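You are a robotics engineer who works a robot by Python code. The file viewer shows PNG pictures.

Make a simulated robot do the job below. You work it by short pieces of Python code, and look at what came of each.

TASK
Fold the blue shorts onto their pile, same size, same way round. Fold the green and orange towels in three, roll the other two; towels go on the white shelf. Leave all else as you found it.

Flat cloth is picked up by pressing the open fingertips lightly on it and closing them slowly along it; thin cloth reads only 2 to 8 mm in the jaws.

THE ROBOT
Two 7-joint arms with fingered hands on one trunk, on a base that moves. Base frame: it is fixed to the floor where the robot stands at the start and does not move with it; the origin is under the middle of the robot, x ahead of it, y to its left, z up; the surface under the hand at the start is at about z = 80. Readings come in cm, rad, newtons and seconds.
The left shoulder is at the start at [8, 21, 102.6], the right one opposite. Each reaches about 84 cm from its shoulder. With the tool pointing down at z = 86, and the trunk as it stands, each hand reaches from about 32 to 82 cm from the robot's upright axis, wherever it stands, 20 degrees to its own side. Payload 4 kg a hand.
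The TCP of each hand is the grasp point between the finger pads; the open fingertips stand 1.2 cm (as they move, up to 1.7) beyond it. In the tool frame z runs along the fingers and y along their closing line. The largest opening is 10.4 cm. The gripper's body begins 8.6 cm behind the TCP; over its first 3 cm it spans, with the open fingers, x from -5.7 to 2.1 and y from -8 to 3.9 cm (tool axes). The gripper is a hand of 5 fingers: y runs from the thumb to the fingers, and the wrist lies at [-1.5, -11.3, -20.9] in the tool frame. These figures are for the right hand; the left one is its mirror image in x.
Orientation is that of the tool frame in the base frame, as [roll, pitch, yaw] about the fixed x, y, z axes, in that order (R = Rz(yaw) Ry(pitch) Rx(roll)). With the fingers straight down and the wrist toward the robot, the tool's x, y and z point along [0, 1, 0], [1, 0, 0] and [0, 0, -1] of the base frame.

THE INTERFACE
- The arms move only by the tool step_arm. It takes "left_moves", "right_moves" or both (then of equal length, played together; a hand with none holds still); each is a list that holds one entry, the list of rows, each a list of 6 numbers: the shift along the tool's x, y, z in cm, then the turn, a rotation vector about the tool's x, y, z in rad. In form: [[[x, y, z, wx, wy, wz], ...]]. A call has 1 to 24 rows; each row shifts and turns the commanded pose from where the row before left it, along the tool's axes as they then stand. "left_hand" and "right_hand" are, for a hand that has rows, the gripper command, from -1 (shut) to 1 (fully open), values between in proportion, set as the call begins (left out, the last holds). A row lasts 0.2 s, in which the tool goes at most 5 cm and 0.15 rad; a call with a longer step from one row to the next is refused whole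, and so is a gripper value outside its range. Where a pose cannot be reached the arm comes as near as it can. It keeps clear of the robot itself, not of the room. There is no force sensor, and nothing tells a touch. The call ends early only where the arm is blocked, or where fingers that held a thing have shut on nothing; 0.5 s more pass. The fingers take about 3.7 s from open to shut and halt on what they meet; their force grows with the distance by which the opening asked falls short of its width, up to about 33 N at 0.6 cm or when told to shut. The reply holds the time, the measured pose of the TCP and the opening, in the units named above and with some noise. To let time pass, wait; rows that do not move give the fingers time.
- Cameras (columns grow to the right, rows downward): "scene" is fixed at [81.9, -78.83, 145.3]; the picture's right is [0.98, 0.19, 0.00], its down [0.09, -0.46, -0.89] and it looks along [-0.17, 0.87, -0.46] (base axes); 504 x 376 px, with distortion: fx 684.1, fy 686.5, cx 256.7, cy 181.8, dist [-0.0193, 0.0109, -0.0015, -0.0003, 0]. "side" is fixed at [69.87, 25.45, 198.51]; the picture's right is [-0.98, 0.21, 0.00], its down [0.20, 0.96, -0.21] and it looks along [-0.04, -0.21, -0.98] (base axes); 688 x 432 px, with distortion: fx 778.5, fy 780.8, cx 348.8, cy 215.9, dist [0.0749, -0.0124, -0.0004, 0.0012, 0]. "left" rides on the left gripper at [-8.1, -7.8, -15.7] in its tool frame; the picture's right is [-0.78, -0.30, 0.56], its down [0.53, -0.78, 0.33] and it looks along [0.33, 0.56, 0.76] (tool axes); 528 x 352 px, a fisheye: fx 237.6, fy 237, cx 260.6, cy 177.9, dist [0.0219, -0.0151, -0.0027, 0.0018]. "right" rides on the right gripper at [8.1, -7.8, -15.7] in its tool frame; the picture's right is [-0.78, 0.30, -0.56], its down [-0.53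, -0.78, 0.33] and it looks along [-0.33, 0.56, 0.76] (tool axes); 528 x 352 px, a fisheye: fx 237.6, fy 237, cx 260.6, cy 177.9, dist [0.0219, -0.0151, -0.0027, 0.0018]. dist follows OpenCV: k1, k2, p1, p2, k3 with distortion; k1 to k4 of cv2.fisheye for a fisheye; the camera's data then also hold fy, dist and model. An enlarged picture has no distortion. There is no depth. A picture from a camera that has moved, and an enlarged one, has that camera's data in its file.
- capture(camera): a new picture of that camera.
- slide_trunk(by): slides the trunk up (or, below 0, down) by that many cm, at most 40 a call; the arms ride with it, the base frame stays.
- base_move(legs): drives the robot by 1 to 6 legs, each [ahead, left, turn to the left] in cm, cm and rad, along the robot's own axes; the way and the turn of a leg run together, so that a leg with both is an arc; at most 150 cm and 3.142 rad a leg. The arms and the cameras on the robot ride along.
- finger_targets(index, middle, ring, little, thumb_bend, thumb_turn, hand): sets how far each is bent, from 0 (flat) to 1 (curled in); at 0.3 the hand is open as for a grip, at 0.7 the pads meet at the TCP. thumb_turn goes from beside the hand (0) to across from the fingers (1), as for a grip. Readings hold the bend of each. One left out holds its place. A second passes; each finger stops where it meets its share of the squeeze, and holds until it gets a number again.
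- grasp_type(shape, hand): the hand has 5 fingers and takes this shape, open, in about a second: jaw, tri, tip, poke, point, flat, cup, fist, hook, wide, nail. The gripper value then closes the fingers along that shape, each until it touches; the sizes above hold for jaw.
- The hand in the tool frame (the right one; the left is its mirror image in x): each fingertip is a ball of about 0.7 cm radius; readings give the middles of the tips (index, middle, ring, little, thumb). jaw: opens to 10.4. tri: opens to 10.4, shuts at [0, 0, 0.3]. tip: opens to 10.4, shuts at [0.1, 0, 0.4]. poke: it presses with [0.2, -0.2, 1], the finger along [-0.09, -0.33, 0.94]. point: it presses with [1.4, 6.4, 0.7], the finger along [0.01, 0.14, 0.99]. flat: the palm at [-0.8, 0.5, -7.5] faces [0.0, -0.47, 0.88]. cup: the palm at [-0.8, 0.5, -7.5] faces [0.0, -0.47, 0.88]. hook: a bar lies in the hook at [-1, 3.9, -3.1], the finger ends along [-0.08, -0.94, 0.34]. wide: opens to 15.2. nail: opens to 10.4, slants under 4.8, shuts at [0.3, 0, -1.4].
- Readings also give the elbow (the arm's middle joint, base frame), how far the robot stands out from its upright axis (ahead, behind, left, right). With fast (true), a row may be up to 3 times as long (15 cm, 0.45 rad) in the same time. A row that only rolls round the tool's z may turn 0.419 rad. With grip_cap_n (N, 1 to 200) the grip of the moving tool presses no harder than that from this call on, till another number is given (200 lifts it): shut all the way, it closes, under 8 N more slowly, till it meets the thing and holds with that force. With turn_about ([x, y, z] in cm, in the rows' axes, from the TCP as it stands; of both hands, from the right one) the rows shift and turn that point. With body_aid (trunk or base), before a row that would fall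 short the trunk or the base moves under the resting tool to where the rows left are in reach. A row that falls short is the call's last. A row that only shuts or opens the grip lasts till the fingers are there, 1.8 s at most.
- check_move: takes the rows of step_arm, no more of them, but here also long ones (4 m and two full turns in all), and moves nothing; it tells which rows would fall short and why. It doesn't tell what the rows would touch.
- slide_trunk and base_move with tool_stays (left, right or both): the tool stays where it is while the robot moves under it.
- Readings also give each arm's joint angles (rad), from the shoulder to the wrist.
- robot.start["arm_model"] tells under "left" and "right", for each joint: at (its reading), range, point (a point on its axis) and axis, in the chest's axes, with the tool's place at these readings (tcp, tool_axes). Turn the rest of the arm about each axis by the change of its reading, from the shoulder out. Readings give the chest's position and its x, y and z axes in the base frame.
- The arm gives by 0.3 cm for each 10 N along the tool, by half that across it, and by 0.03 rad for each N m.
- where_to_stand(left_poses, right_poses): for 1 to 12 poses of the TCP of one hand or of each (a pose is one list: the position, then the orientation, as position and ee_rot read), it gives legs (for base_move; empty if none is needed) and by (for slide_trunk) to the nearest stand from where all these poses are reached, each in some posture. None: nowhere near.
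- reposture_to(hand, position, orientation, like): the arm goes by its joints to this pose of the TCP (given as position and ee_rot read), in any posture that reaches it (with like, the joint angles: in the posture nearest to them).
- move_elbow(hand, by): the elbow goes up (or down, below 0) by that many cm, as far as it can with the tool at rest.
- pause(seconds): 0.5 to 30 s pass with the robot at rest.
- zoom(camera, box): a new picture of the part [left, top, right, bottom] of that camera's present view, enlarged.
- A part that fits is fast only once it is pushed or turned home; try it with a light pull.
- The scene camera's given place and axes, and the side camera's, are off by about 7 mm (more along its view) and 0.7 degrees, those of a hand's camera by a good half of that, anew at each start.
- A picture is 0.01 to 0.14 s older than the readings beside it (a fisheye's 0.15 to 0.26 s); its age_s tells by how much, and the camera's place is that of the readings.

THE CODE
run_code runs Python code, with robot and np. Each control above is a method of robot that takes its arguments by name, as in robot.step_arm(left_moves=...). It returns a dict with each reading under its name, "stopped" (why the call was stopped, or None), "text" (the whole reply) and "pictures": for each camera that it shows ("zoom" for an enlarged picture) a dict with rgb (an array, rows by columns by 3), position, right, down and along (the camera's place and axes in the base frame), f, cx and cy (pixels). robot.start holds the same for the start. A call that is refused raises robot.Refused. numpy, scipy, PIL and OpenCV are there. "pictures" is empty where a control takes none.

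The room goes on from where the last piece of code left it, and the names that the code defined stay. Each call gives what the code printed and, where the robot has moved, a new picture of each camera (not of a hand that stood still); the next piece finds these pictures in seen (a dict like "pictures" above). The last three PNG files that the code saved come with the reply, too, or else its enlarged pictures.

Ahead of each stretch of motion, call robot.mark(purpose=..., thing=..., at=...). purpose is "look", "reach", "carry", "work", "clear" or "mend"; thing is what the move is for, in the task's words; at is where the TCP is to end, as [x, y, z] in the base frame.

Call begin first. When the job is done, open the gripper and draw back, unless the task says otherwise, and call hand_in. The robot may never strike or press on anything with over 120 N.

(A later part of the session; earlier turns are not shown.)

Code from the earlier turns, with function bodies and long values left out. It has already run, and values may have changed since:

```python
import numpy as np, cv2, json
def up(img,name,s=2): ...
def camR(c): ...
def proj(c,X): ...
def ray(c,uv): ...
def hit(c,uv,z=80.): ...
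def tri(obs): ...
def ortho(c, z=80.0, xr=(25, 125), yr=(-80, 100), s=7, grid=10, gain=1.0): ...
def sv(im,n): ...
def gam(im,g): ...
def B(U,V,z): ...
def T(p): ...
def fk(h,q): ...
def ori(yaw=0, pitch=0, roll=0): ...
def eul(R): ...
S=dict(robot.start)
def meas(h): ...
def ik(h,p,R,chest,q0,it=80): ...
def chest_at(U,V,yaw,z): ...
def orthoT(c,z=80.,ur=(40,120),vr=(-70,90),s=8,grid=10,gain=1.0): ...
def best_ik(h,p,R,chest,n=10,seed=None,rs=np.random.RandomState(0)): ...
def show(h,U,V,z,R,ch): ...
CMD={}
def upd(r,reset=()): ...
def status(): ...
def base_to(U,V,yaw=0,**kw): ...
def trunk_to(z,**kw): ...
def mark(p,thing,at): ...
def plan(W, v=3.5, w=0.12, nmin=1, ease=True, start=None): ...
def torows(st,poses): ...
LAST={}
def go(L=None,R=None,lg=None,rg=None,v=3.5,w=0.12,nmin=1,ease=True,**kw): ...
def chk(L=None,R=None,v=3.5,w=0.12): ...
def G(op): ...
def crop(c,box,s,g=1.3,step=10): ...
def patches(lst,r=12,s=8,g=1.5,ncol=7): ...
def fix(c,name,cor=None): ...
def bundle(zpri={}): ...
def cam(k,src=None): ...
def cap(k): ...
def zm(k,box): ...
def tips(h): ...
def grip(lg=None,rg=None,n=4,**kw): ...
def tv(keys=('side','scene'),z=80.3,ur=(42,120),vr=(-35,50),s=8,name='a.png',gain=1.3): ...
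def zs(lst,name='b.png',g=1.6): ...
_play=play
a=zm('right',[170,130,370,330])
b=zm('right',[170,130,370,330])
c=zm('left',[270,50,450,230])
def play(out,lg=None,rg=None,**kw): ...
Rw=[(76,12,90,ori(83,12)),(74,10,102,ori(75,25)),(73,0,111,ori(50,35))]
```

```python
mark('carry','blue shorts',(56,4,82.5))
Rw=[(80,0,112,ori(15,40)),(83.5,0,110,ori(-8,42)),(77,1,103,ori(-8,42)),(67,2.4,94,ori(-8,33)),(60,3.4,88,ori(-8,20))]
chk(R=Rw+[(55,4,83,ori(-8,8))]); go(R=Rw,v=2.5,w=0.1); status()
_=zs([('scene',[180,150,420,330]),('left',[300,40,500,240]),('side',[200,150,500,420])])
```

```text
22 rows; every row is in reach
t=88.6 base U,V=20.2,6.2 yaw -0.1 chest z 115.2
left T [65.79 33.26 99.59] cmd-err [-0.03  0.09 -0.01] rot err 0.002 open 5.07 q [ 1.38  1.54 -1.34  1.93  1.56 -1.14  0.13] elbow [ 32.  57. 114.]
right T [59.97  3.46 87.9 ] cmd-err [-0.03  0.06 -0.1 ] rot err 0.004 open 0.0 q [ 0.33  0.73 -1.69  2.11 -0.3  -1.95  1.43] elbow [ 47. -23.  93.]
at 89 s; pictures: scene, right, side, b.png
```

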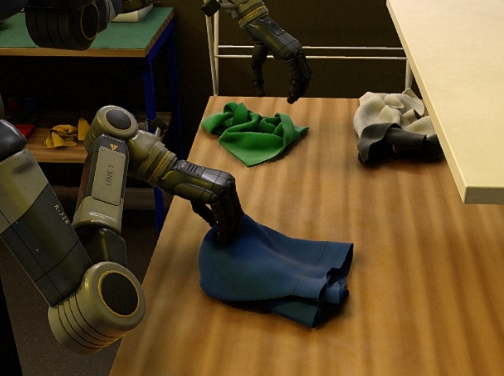

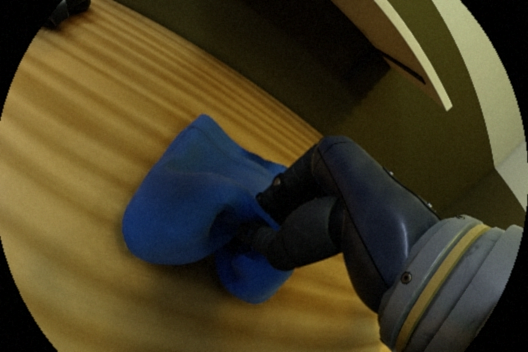

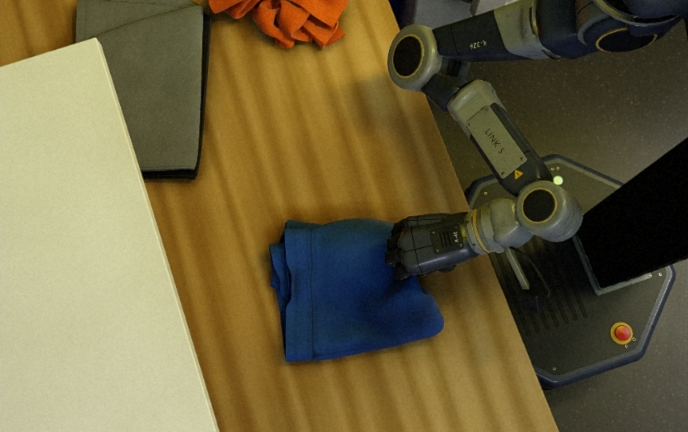

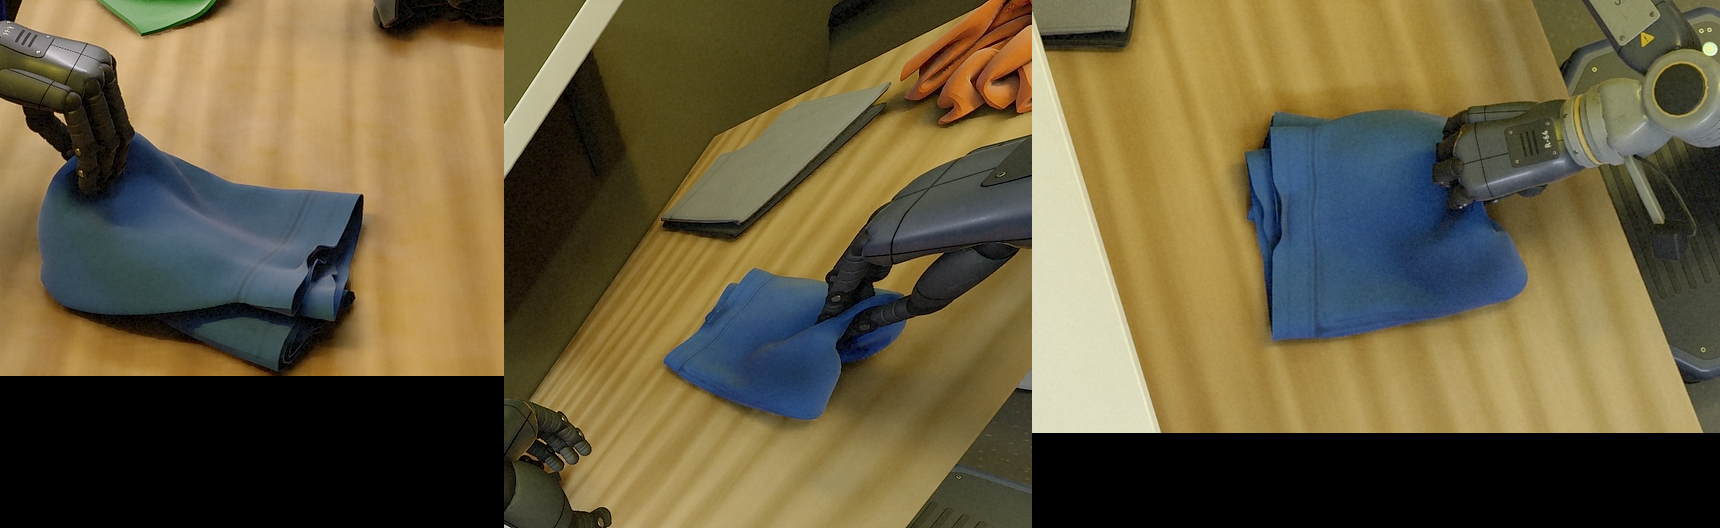

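```python
c1=zm('right',[150,170,340,340]); c2=zm('scene',[180,200,370,340]); c3=zm('left',[370,130,470,230])
sv(np.hstack([cv2.resize(gam(c['rgb'],2.2),(int(600*c['rgb'].shape[1]/c['rgb'].shape[0]),600),interpolation=cv2.INTER_CUBIC) for c in (c1,c2,c3)]),'a.png')
```

```text
at 89 s; pictures: none, as the robot has not moved
```

View /workdir/runs/start0/a.png

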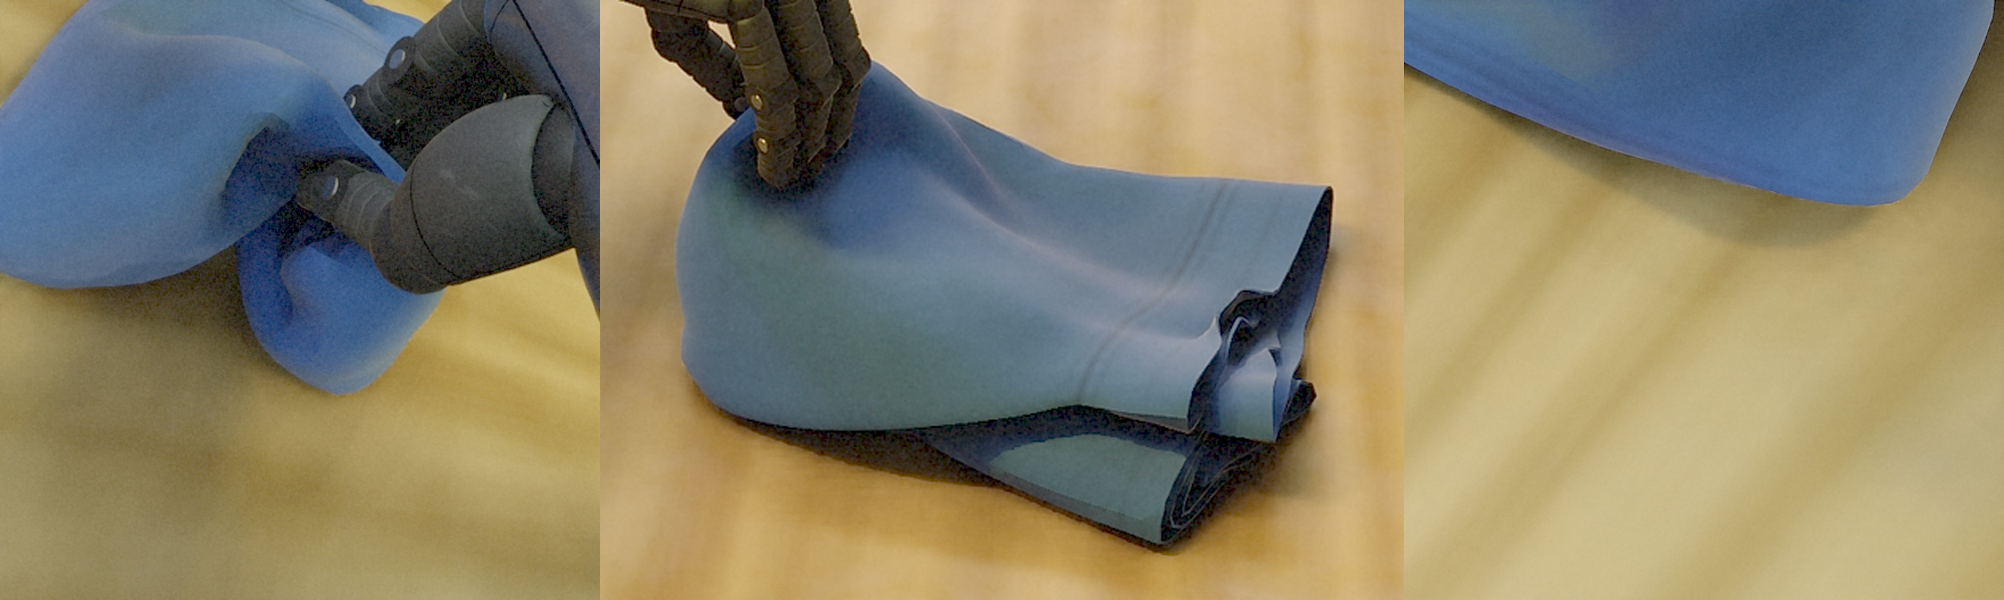

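```python
mark('mend','blue shorts',(62,15,85))
go(R=[(62,5,92,ori(-8,15))],v=2)
base_to(19,17,-6); status()
_=zs([('scene',[180,150,420,330]),('right',[120,100,380,340]),('side',[200,200,500,432])],g=1.9)
```

```text
t=91.9 base U,V=19.4,17.0 yaw -6.1 chest z 115.3
left T [67.18 39.09 99.59] cmd-err [0. 0. 0.] rot err 0.000 open 5.07 q [ 1.38  1.54 -1.34  1.93  1.56 -1.14  0.13] elbow [ 36.  66. 114.]
right T [60.43 11.43 91.95] cmd-err [0. 0. 0.] rot err 0.000 open 0.0 q [ 0.11  0.72 -1.26  2.06 -0.21 -2.02  1.18] elbow [ 43. -11.  92.]
at 92 s; pictures: scene, right, left, side, b.png
```

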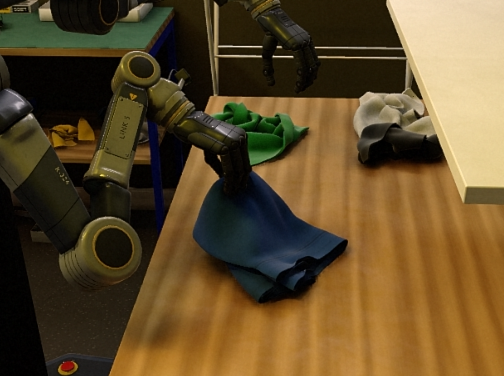

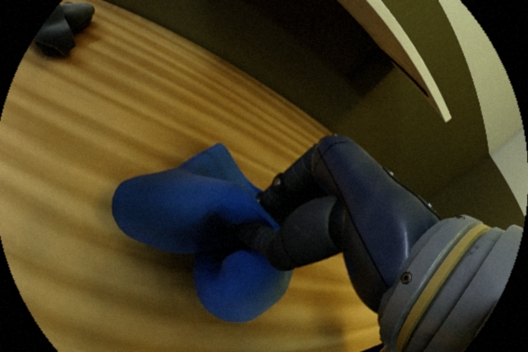

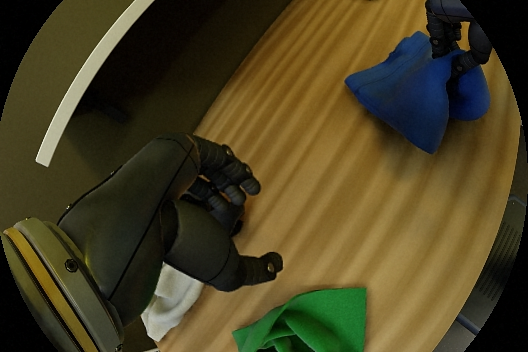

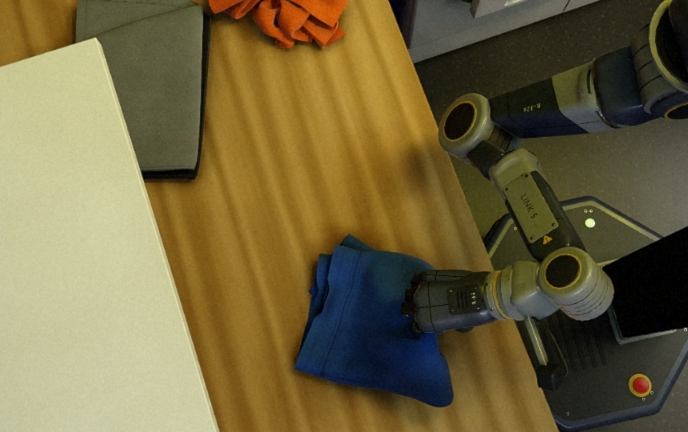

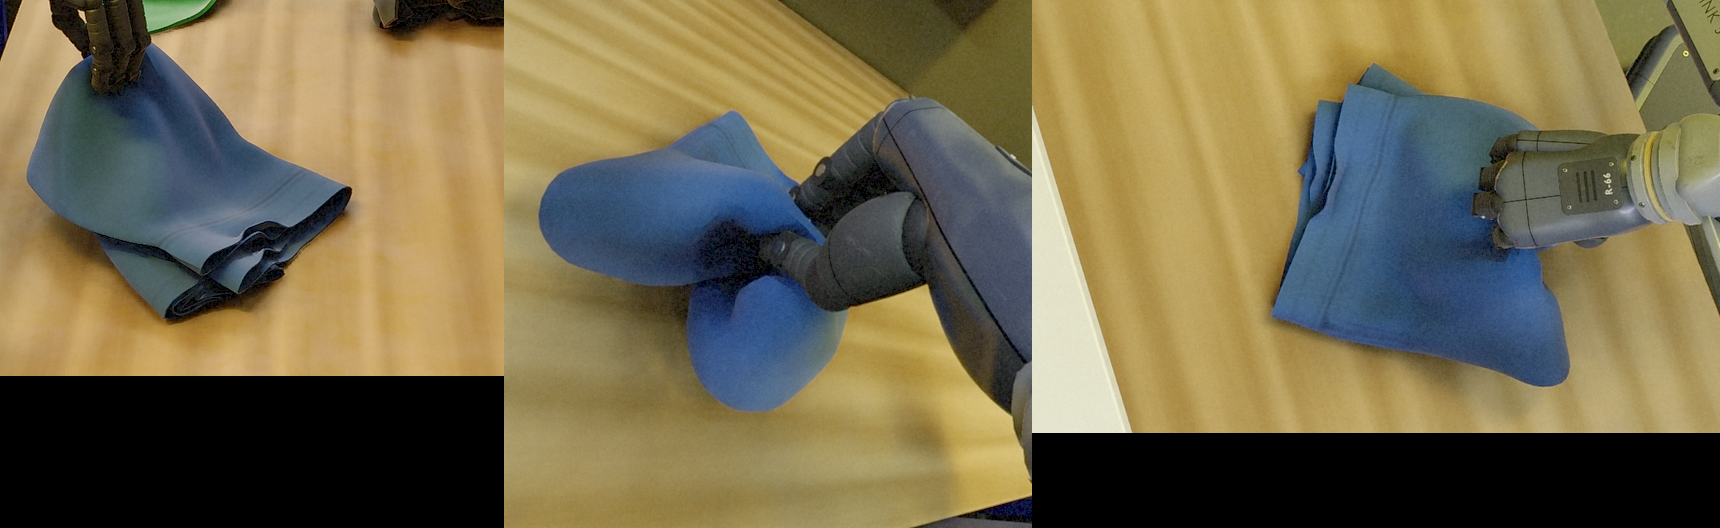

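```python
cl=zm('left',[335,20,505,170]); cs=zm('side',[280,220,480,420]); cr=zm('right',[90,130,310,330])
sv(np.hstack([gam(cl['rgb'],1.8),np.pad(gam(cs['rgb'],1.8),((0,95),(0,0),(0,0)))[:528]]),'a.png')
cL,cR,cS,cC=cap('left'),cap('right'),cap('side'),cap('scene')
X,e=tri([(cL,(433,151)),(cS,(447,403)),(cR,(116,203))]); print(T(X),e)
X,e=tri([(cL,(346,81)),(cS,(295,368)),(cR,(220,143)),(cC,(347,240))]); print(T(X),e)
sv(np.hstack([orthoT(c,86,(48,85),(-8,28),s=14,grid=5,gain=1.6) for c in (cs,cl)]),'b.png')
```

```text
[59.79 22.84 88.05] [0.89, 0.74, 0.29]
[79.06 11.46 81.88] [0.31, 0.26, 0.33, 0.07]
at 92 s; pictures: a.png, b.png
```

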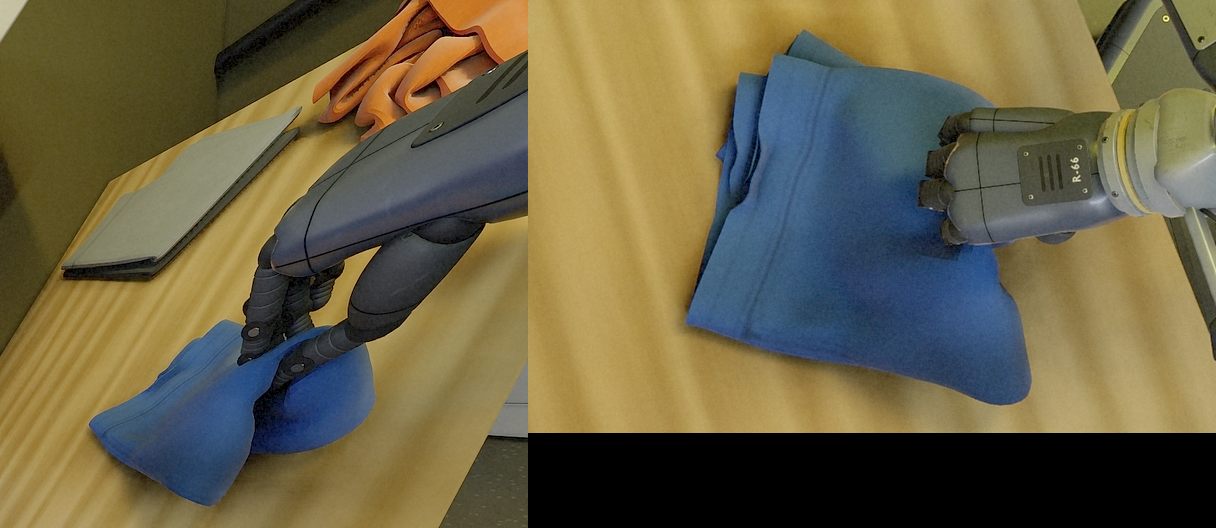

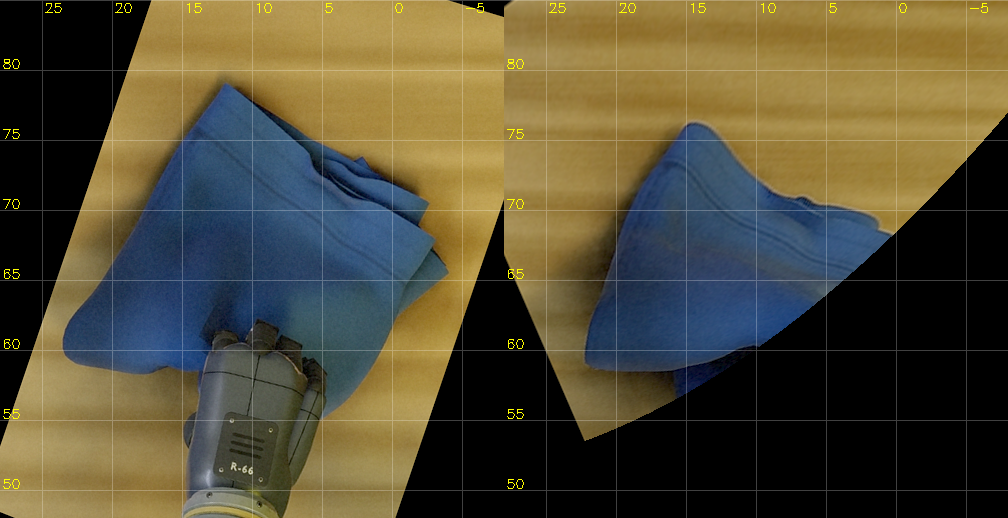

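```python
mark('reach','blue shorts',(62.3,19.8,88))
Ro=ori(-50,48)
Lw=[(62,33,95,ori(-42,28)),(57.5,26,89.5,Ro),(62.3,19.8,88,Ro)]
chk(Lw)
go(Lw,lg=G(8),v=2.5); status(); print(tips('left'))
_=zs([('left',[170,110,370,310]),('right',[60,100,300,330]),('side',[330,280,530,432])],g=1.9)
```

```text
12 rows; every row is in reach
t=96.3 base U,V=19.4,17.0 yaw -6.1 chest z 115.3
left T [62.28 19.79 87.99] cmd-err [-0.02 -0.01 -0.01] rot err 0.005 open 7.84 q [ 1.37 -0.49 -0.82  2.    1.12 -1.42 -1.48] elbow [23. 23. 90.]
right T [60.39 11.36 91.94] cmd-err [-0.04 -0.07 -0.01] rot err 0.000 open 0.0 q [ 0.11  0.71 -1.26  2.06 -0.21 -2.01  1.18] elbow [ 43. -11.  92.]
[[63.98 16.68 91.24]
 [65.28 17.88 91.3 ]
 [66.41 19.17 91.48]
 [66.84 20.86 92.48]
 [60.36 22.14 84.17]]
at 96 s; pictures: scene, left, side, b.png
```

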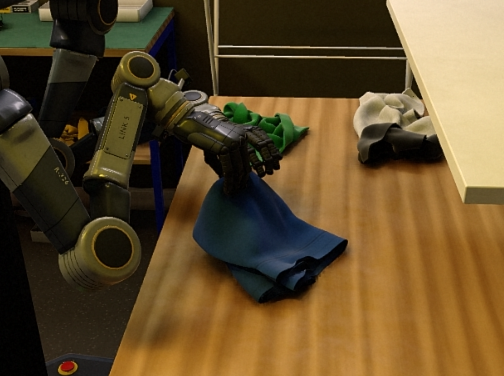

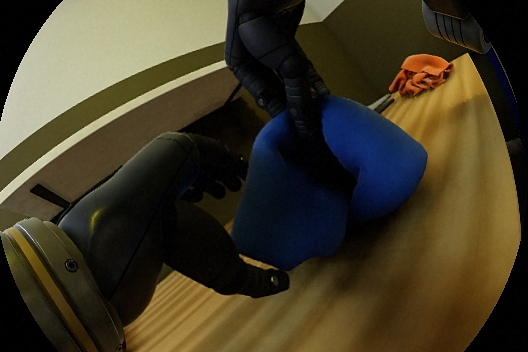

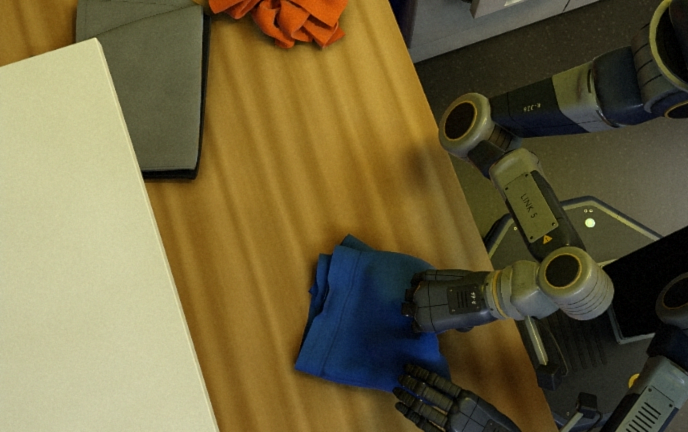

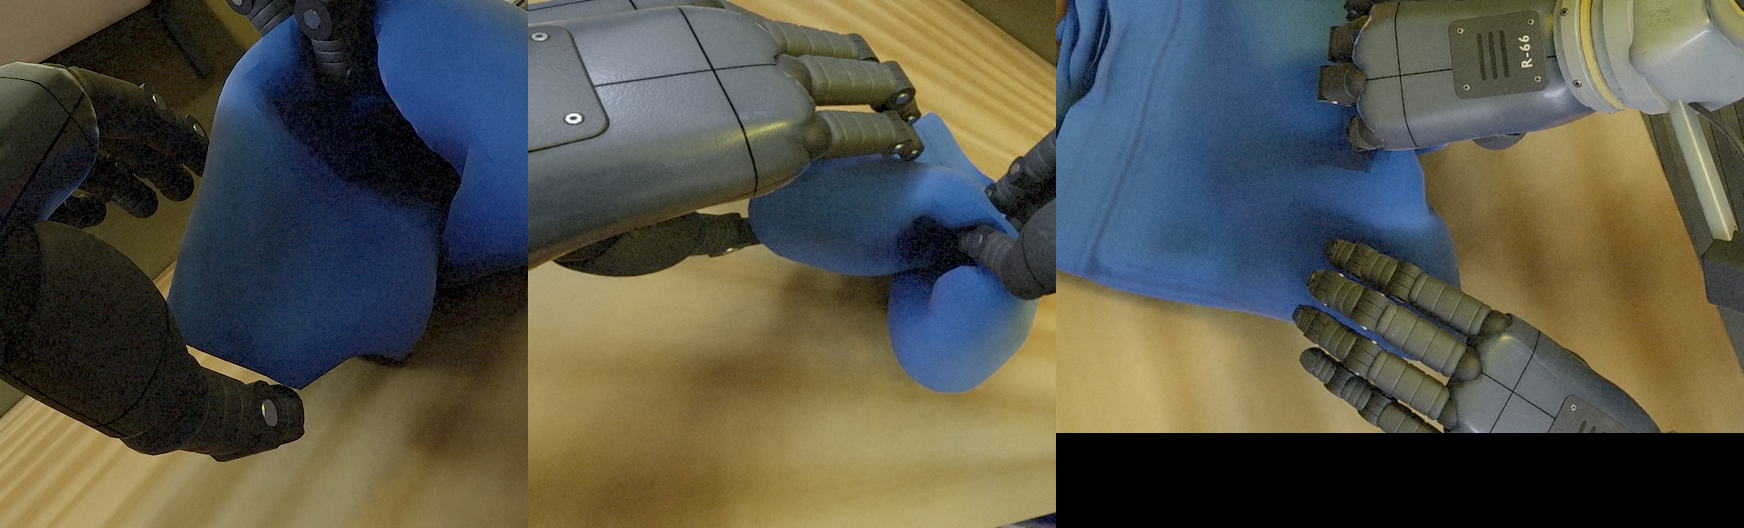

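```python
go([(62.9,18.9,87.5,Ro)],v=1,nmin=2,ease=False); grip(-1,None,3,grip_cap_n=20); status(); print(S['left_fingertips'])
_=zs([('left',[170,110,370,310]),('right',[60,100,300,330]),('side',[330,280,530,432])],g=1.9)
```

```text
t=100.9 base U,V=19.4,17.0 yaw -6.1 chest z 115.3
left T [62.88 18.84 87.53] cmd-err [-0.02 -0.06  0.03] rot err 0.005 open 0.0 q [ 1.37 -0.49 -0.85  1.98  1.1  -1.38 -1.5 ] elbow [23. 23. 90.]
right T [60.39 11.36 91.92] cmd-err [-0.04 -0.07 -0.03] rot err 0.000 open 0.0 q [ 0.11  0.71 -1.26  2.06 -0.21 -2.01  1.18] elbow [ 43. -11.  92.]
[[-0.84, 0.32, 0.45], [1.06, 0.31, 0.49], [2.67, -0.05, 0.1], [4.2, 0.09, -1.23], [-0.09, -1.03, 0.43]]
at 102 s; pictures: scene, left, side, b.png
```

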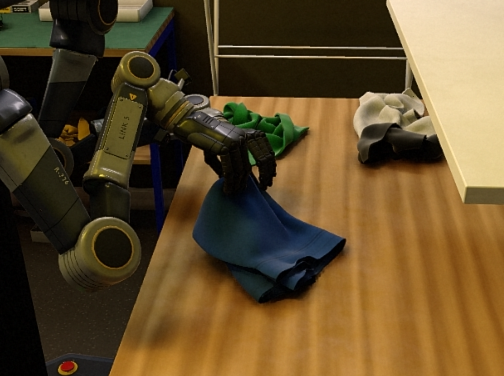

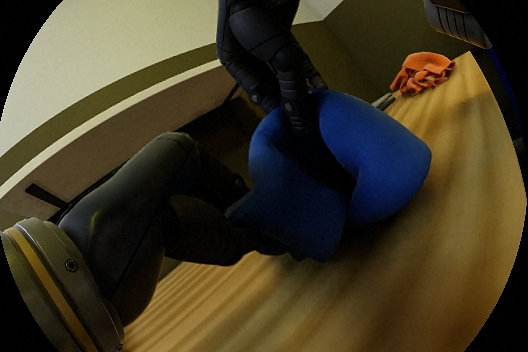

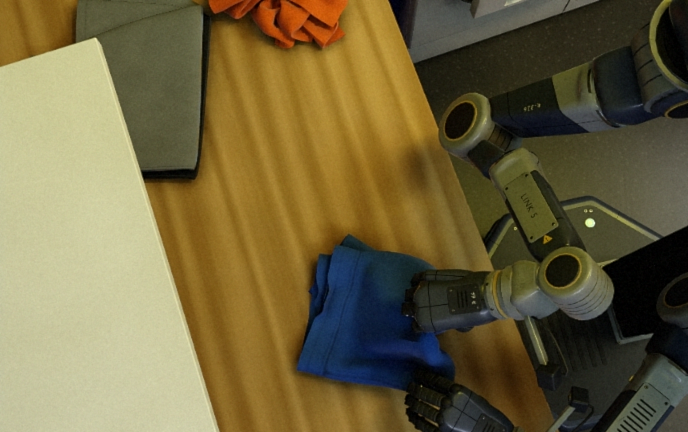

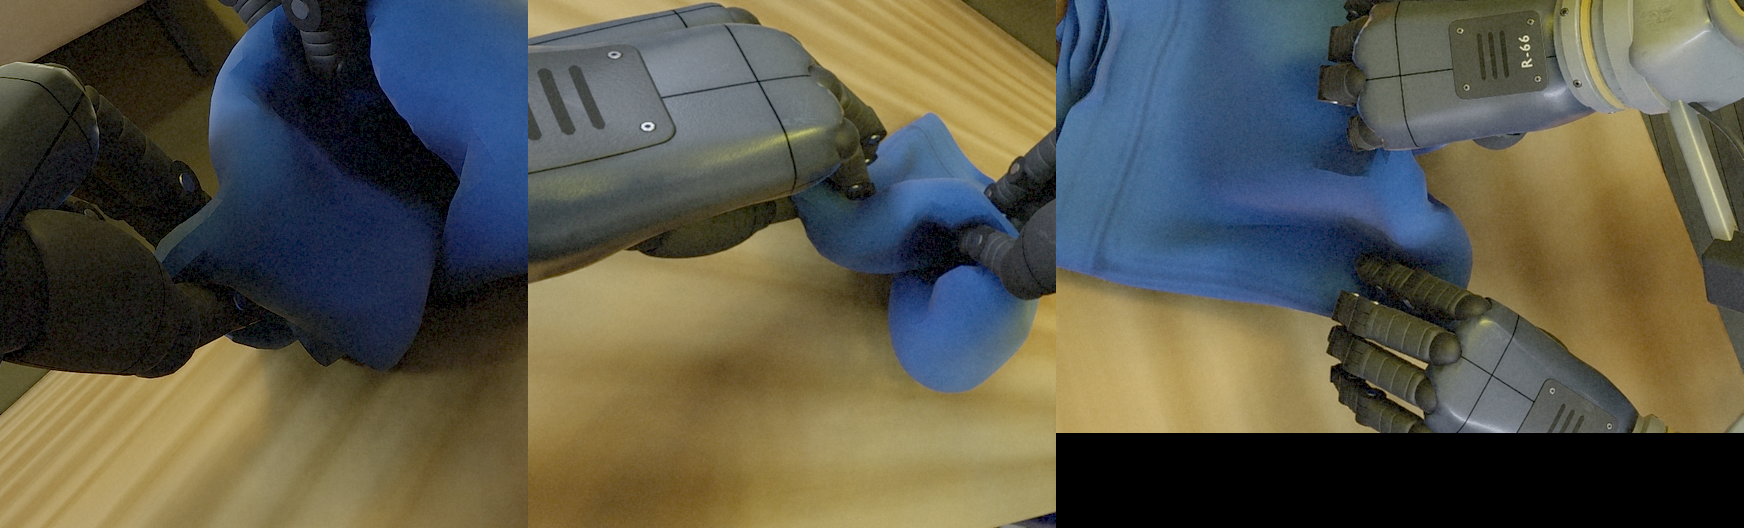

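```python
cl=zm('left',[170,110,370,310]); cr=zm('right',[60,100,300,330])
def along(c,uv,axis,vals):
    o=T(c['position']); d=T(ray(c,uv)[0]); return np.array([o+d*(v-o[axis])/d[axis] for v in vals]).round(1)
for px in [(385,368),(430,300),(300,335),(436,230)]: print('L',px,along(cl,px,0,[57,59,61,63]).tolist())
for px in [(300,255),(340,273),(390,268),(275,215)]: print('R',px,along(cr,px,2,[83,85,87,89]).tolist())
print(T(cl['position']),T(cr['position']))
cl2=zm('left',[200,170,350,290]); cr2=zm('right',[160,160,290,260])
sv(np.hstack([gam(cl2['rgb'],2.6),gam(cr2['rgb'],2.2)]),'a.png')
```

```text
L (385, 368) [[57.0, 19.6, 84.3], [59.0, 18.5, 82.9], [61.0, 17.3, 81.5], [63.0, 16.1, 80.1]]
L (430, 300) [[57.0, 17.1, 84.3], [59.0, 15.5, 82.9], [61.0, 13.8, 81.5], [63.0, 12.2, 80.1]]
L (300, 335) [[57.0, 21.0, 86.7], [59.0, 20.0, 85.7], [61.0, 19.1, 84.7], [63.0, 18.2, 83.8]]
L (436, 230) [[57.0, 15.4, 85.5], [59.0, 13.4, 84.3], [61.0, 11.4, 83.1], [63.0, 9.5, 81.9]]
R (300, 255) [[60.3, 18.1, 83.0], [59.4, 18.5, 85.0], [58.6, 18.9, 87.0], [57.8, 19.3, 89.0]]
R (340, 273) [[59.6, 15.4, 83.0], [58.8, 16.0, 85.0], [58.1, 16.6, 87.0], [57.3, 17.3, 89.0]]
R (390, 268) [[60.7, 11.7, 83.0], [59.8, 12.7, 85.0], [59.0, 13.6, 87.0], [58.1, 14.6, 89.0]]
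R (275, 215) [[62.5, 20.3, 83.0], [61.5, 20.5, 85.0], [60.5, 20.7, 87.0], [59.4, 20.9, 89.0]]
[45.96 26.23 92.04] [ 50.93  22.38 105.39]
at 107 s; pictures: a.png
```

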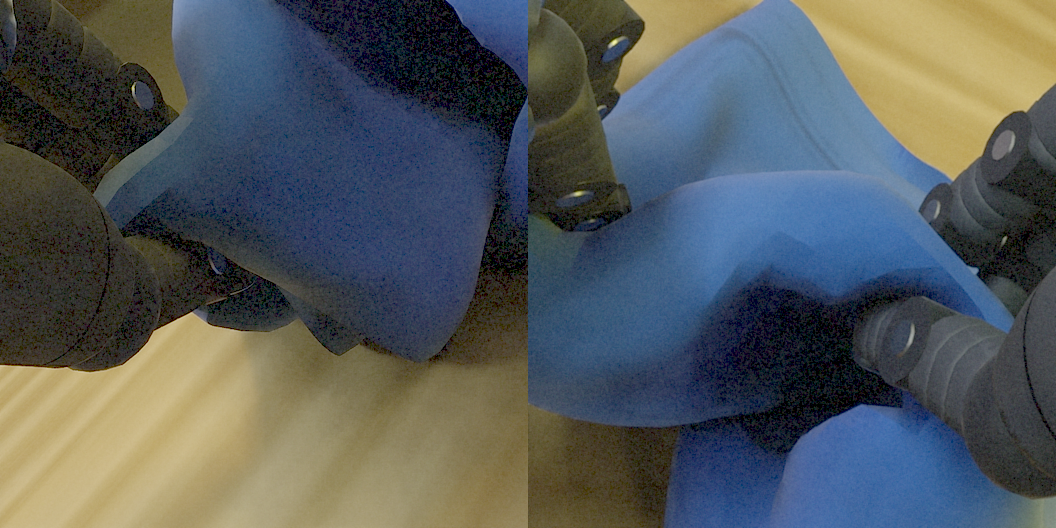

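```python
mark('mend','blue shorts',(62,36,98))
grip(G(5),None,1)
Lw=[(59.5,25,88,Ro),(59,32,93,ori(-40,30)),(63,38,99,ori(-22,5))]
chk(Lw); go(Lw,v=2.5); status()
Rw=[(66,9,102,ori(-8,20)),(68,8,113,ori(0,25))]
chk(R=Rw+[(60,8,113,ori(0,15)),(60,8,109,ori(0,10)),(72,8,97,ori(0,0)),(82,8,85,ori(0,-15))])
```

```text
11 rows; every row is in reach
t=111.8 base U,V=19.4,17.0 yaw -6.1 chest z 115.2
left T [62.96 37.95 98.95] cmd-err [-0.04 -0.05 -0.05] rot err 0.004 open 4.96 q [ 1.11  0.81 -0.77  2.22  0.95 -1.83  0.14] elbow [39. 55. 94.]
right T [60.4  11.43 91.95] cmd-err [-0.03  0.    0.  ] rot err 0.000 open 0.0 q [ 0.11  0.72 -1.26  2.06 -0.21 -2.02  1.18] elbow [ 43. -11.  92.]
21 rows; every row is in reach
at 112 s; pictures: scene, left, side
```

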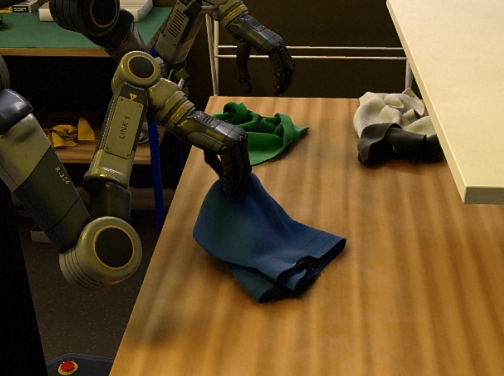

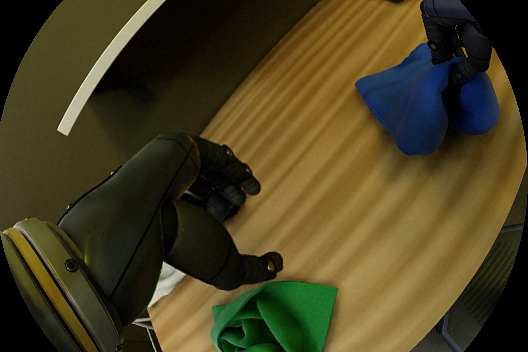

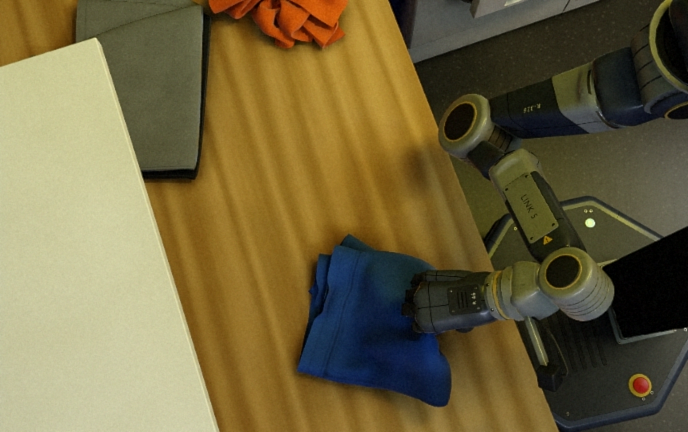

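```python
mark('mend','blue shorts',(60,6,112))
go(R=[(64,9,96,ori(-8,15))],v=2.5,ease=False)
trunk_to(125)
go(R=[(61,5,112.5,ori(-6,5))],v=2.5); status()
_=zs([('scene',[150,50,400,330]),('right',[100,100,400,352]),('left',[330,0,528,200])],g=1.9)
```

```text
t=116.9 base U,V=19.4,17.0 yaw -6.1 chest z 125.0
left T [ 62.98  37.87 108.78] cmd-err [-0.01  0.    0.05] rot err 0.000 open 4.96 q [ 1.11  0.82 -0.77  2.22  0.96 -1.82  0.15] elbow [ 39.  55. 103.]
right T [ 60.95   4.91 112.54] cmd-err [-0.05 -0.09  0.04] rot err 0.003 open 0.0 q [ 0.43  1.34 -1.08  2.13  0.8  -2.01  1.24] elbow [ 49. -21. 117.]
at 118 s; pictures: scene, right, left, side, b.png
```

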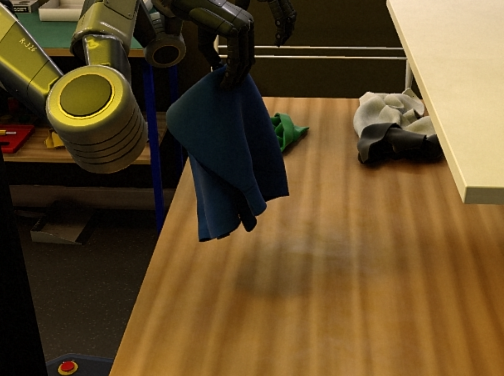

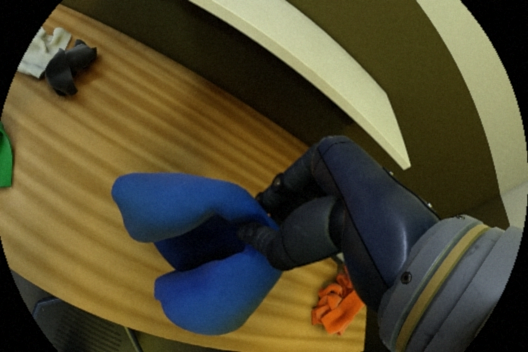

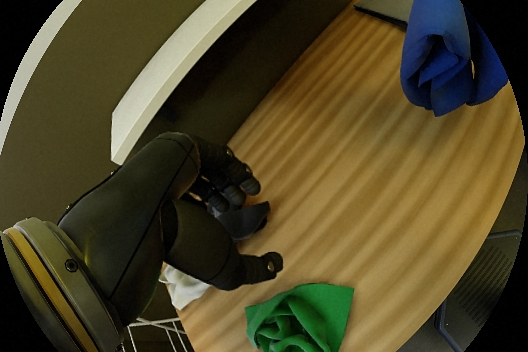

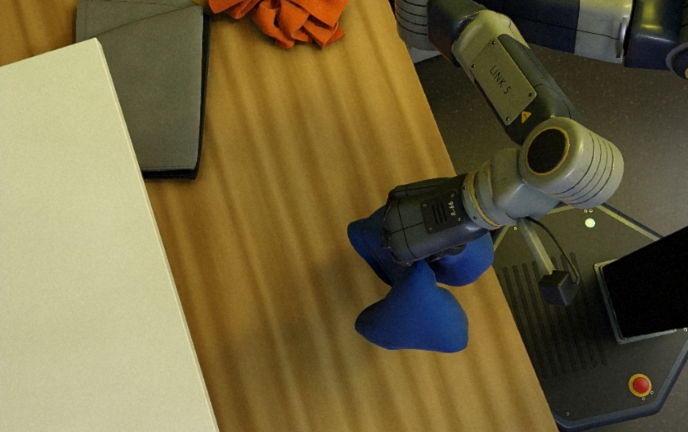

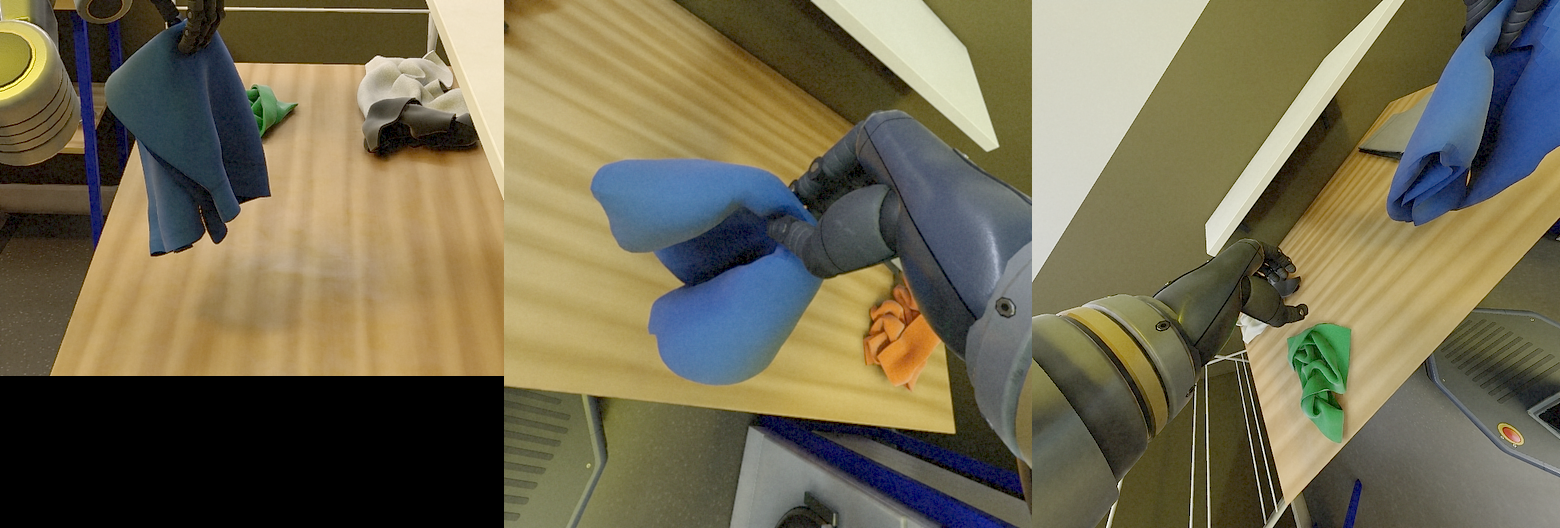

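```python
mark('mend','blue shorts',(86,4,83))
Rw=[(60,4,109.5,ori(5,0)),(67,4,103,ori(10,-3)),(77,4,93,ori(10,-8)),(84,4,86.5,ori(6,-14)),(86.5,4,83.5,ori(3,-15))]
chk(R=Rw); go(R=Rw,v=2.2); status()
_=zs([('scene',[190,150,440,330]),('right',[100,100,400,352]),('side',[200,200,480,432])],g=1.9)
```

```text
14 rows; every row is in reach
t=123.2 base U,V=19.4,17.0 yaw -6.1 chest z 125.0
left T [ 62.96  37.91 108.79] cmd-err [-0.04  0.04  0.06] rot err 0.000 open 4.96 q [ 1.12  0.81 -0.78  2.22  0.95 -1.82  0.15] elbow [ 39.  55. 103.]
right T [86.6   4.04 83.61] cmd-err [0.1  0.04 0.11] rot err 0.008 open 0.0 q [-0.13  1.22 -1.16  0.21  1.03 -0.92  0.19] elbow [ 53.  -6. 114.]
at 123 s; pictures: scene, right, side, b.png
```

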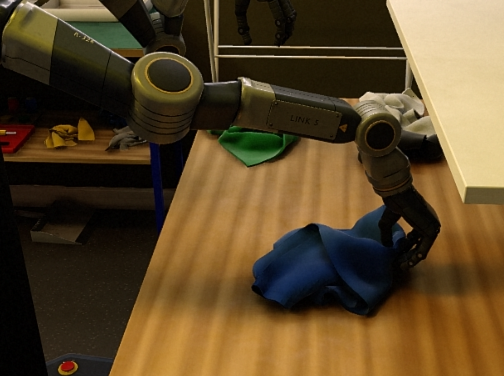

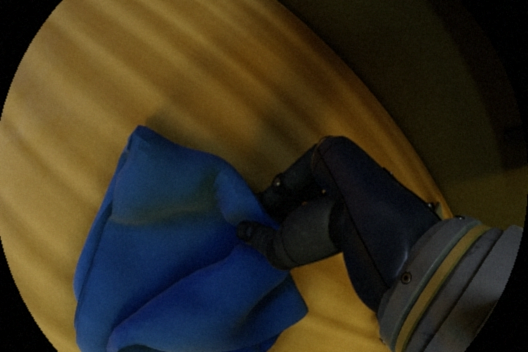

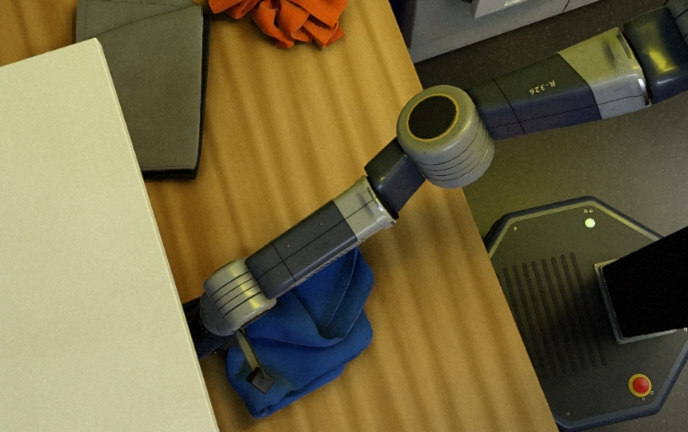

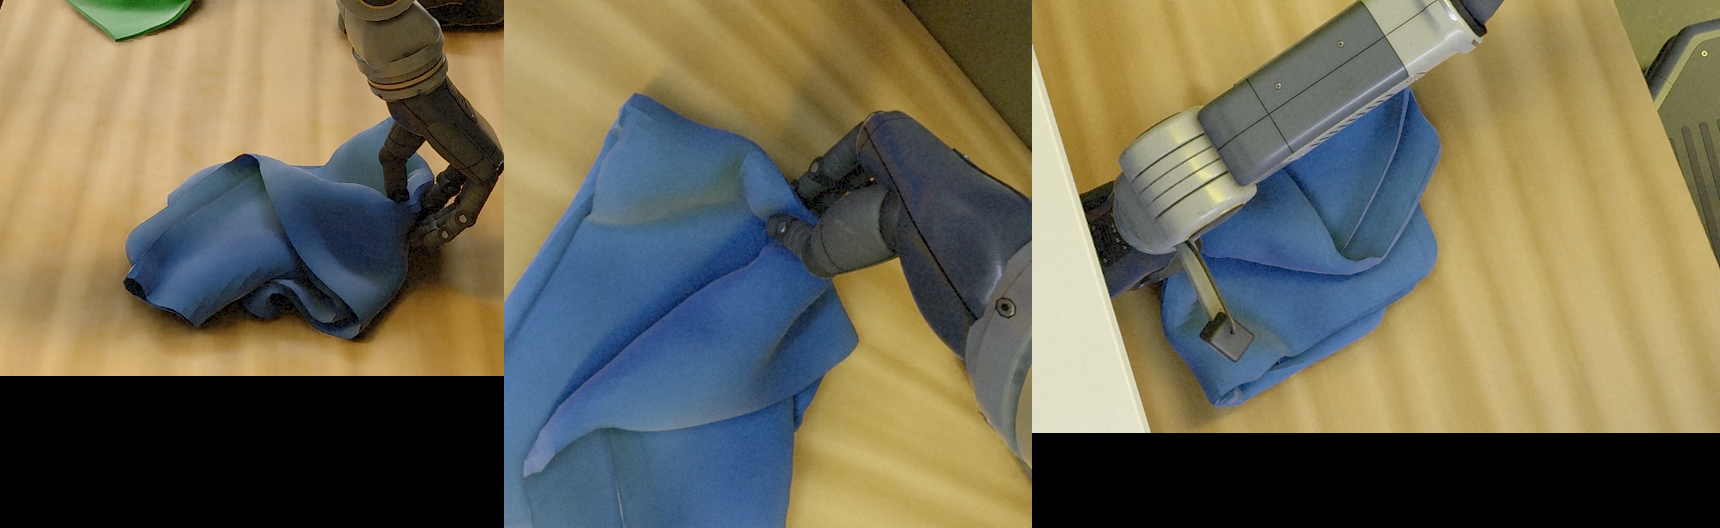

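```python
grip(None,G(6),1)
Rw=[(86,4,89,ori(3,-5)),(76,-3,96,ori(15,0)),(70,-14,98,ori(30,0))]
chk(R=Rw); go(R=Rw,v=2.8); status()
cs=zm('side',[210,230,420,432]); cc=zm('scene',[235,195,435,325]); cr=zm('right',[60,0,300,200]); cl=zm('left',[300,0,480,150])
sv(np.hstack([gam(cs['rgb'],1.7),np.pad(gam(cc['rgb'],1.7),((0,57),(0,0),(0,0)))]),'a.png'); sv(np.hstack([gam(cr['rgb'],1.7),gam(cl['rgb'],1.7)]),'b.png')
```

```text
11 rows; every row is in reach
t=129.2 base U,V=19.4,17.0 yaw -6.1 chest z 125.0
left T [ 62.97  37.83 108.8 ] cmd-err [-0.02 -0.04  0.07] rot err 0.000 open 4.96 q [ 1.12  0.81 -0.78  2.22  0.95 -1.82  0.15] elbow [ 39.  55. 103.]
right T [ 70.05 -14.    98.15] cmd-err [ 0.05 -0.    0.15] rot err 0.007 open 5.96 q [ 1.09  1.15 -1.35  1.57  1.3  -1.13 -0.26] elbow [ 33. -31. 112.]
at 129 s; pictures: scene, right, side, a.png, b.png
```

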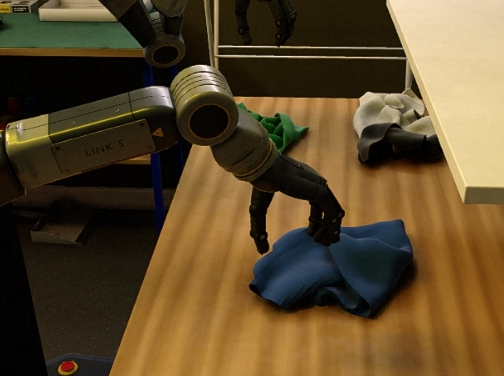

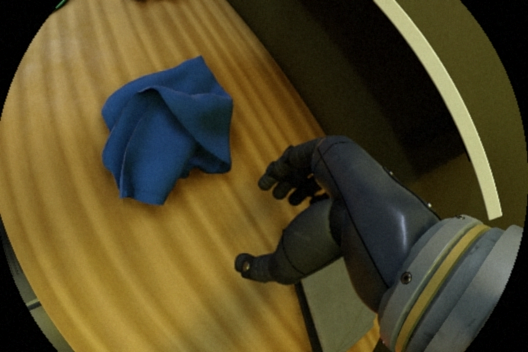

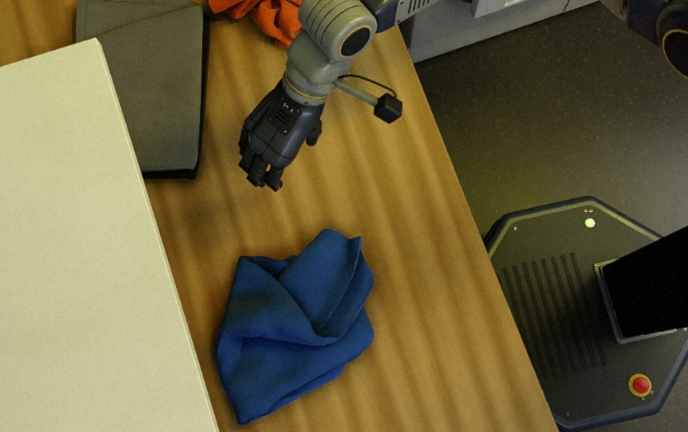

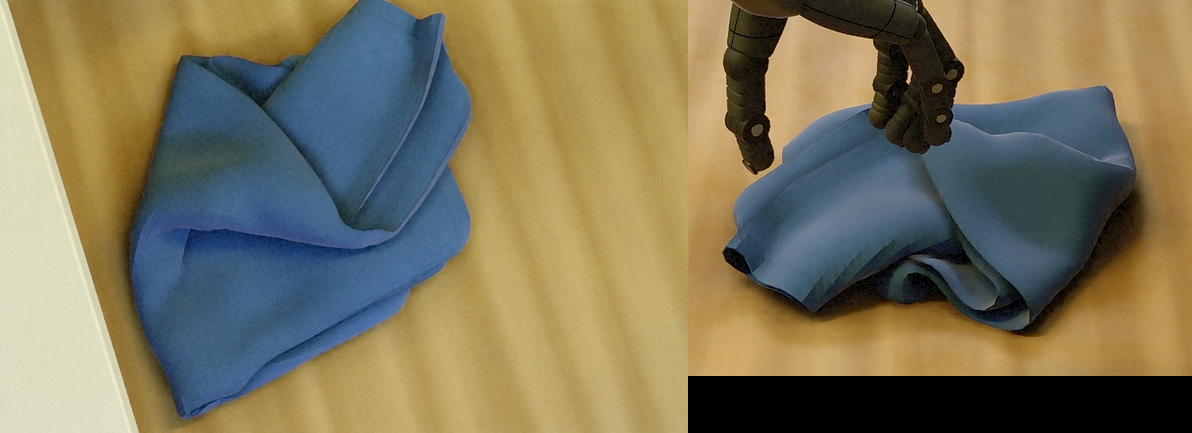

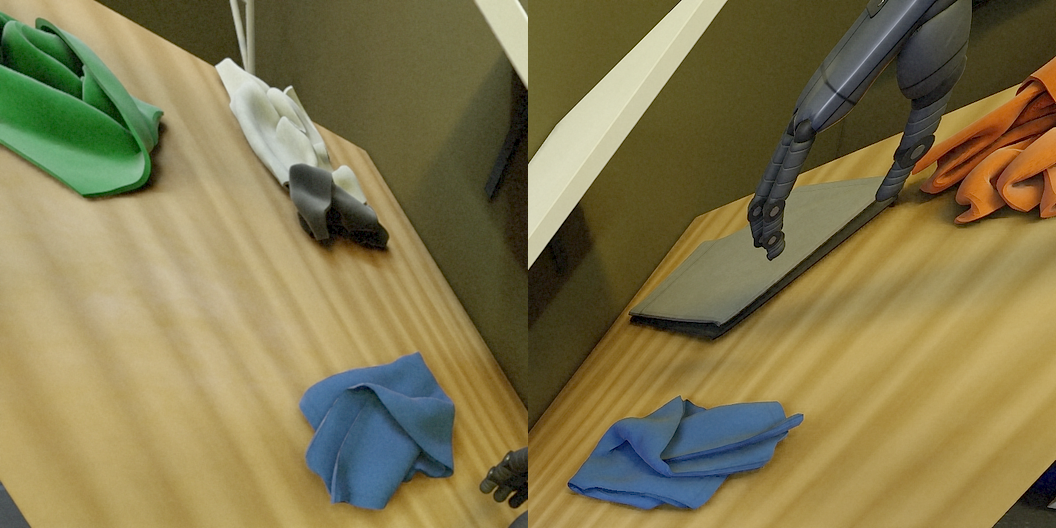

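```python
status()
def zat(k,p,r):
    # zoom of camera k about table point p with radius r cm
    c=cap(k); X=B(*p); uv=proj(c,X); d=np.linalg.norm(X-c['position']); h=max(22,r/d*c['f']); H,W=c['rgb'].shape[:2]
    b=[max(0,uv[0]-h),max(0,uv[1]-h),min(W,uv[0]+h),min(H,uv[1]+h)]
    return zm(k,b)
def sheet(cs,name='a.png',g=1.7,H=560,marks=()):
    ims=[]
    for c in cs:
        im=np.ascontiguousarray(gam(c['rgb'],g))
        for i,p in enumerate(marks):
            uv=proj(c,B(*p))
            if abs(uv).max()<900: cv2.drawMarker(im,(int(uv[0]),int(uv[1])),(255,0,0),cv2.MARKER_CROSS,10,1); cv2.putText(im,str(i),(int(uv[0])+4,int(uv[1])-4),0,0.45,(255,255,0),1)
        ims.append(im)
    can=np.zeros((528*((len(ims)+1)//2),1400,3),np.uint8)
    for i,im in enumerate(ims): can[(i//2)*528:(i//2)*528+im.shape[0],(i%2)*700:(i%2)*700+im.shape[1]]=im
    sv(can,name)
def px(i,x,y): return (x-(i%2)*700,y-(i//2)*528)
def triS(Z,pts):
    X,e=tri([(Z[i],px(i,*uv)) for i,uv in pts.items()]); return T(X).round(1),e
Z=[zat(k,(76,6,82),17) for k in ('side','scene','right','left')]
sheet(Z)
sv(orthoT(Z[0],82,(58,95),(-14,26),s=22,grid=5,gain=1.7),'b.png')
```

```text
t=129.2 base U,V=19.4,17.0 yaw -6.1 chest z 125.0
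left T [ 62.97  37.83 108.8 ] cmd-err [-0.02 -0.04  0.07] rot err 0.000 open 4.96 q [ 1.12  0.81 -0.78  2.22  0.95 -1.82  0.15] elbow [ 39.  55. 103.]
right T [ 70.05 -14.    98.15] cmd-err [ 0.05 -0.    0.15] rot err 0.007 open 5.96 q [ 1.09  1.15 -1.35  1.57  1.3  -1.13 -0.26] elbow [ 33. -31. 112.]
at 129 s; pictures: a.png, b.png
```

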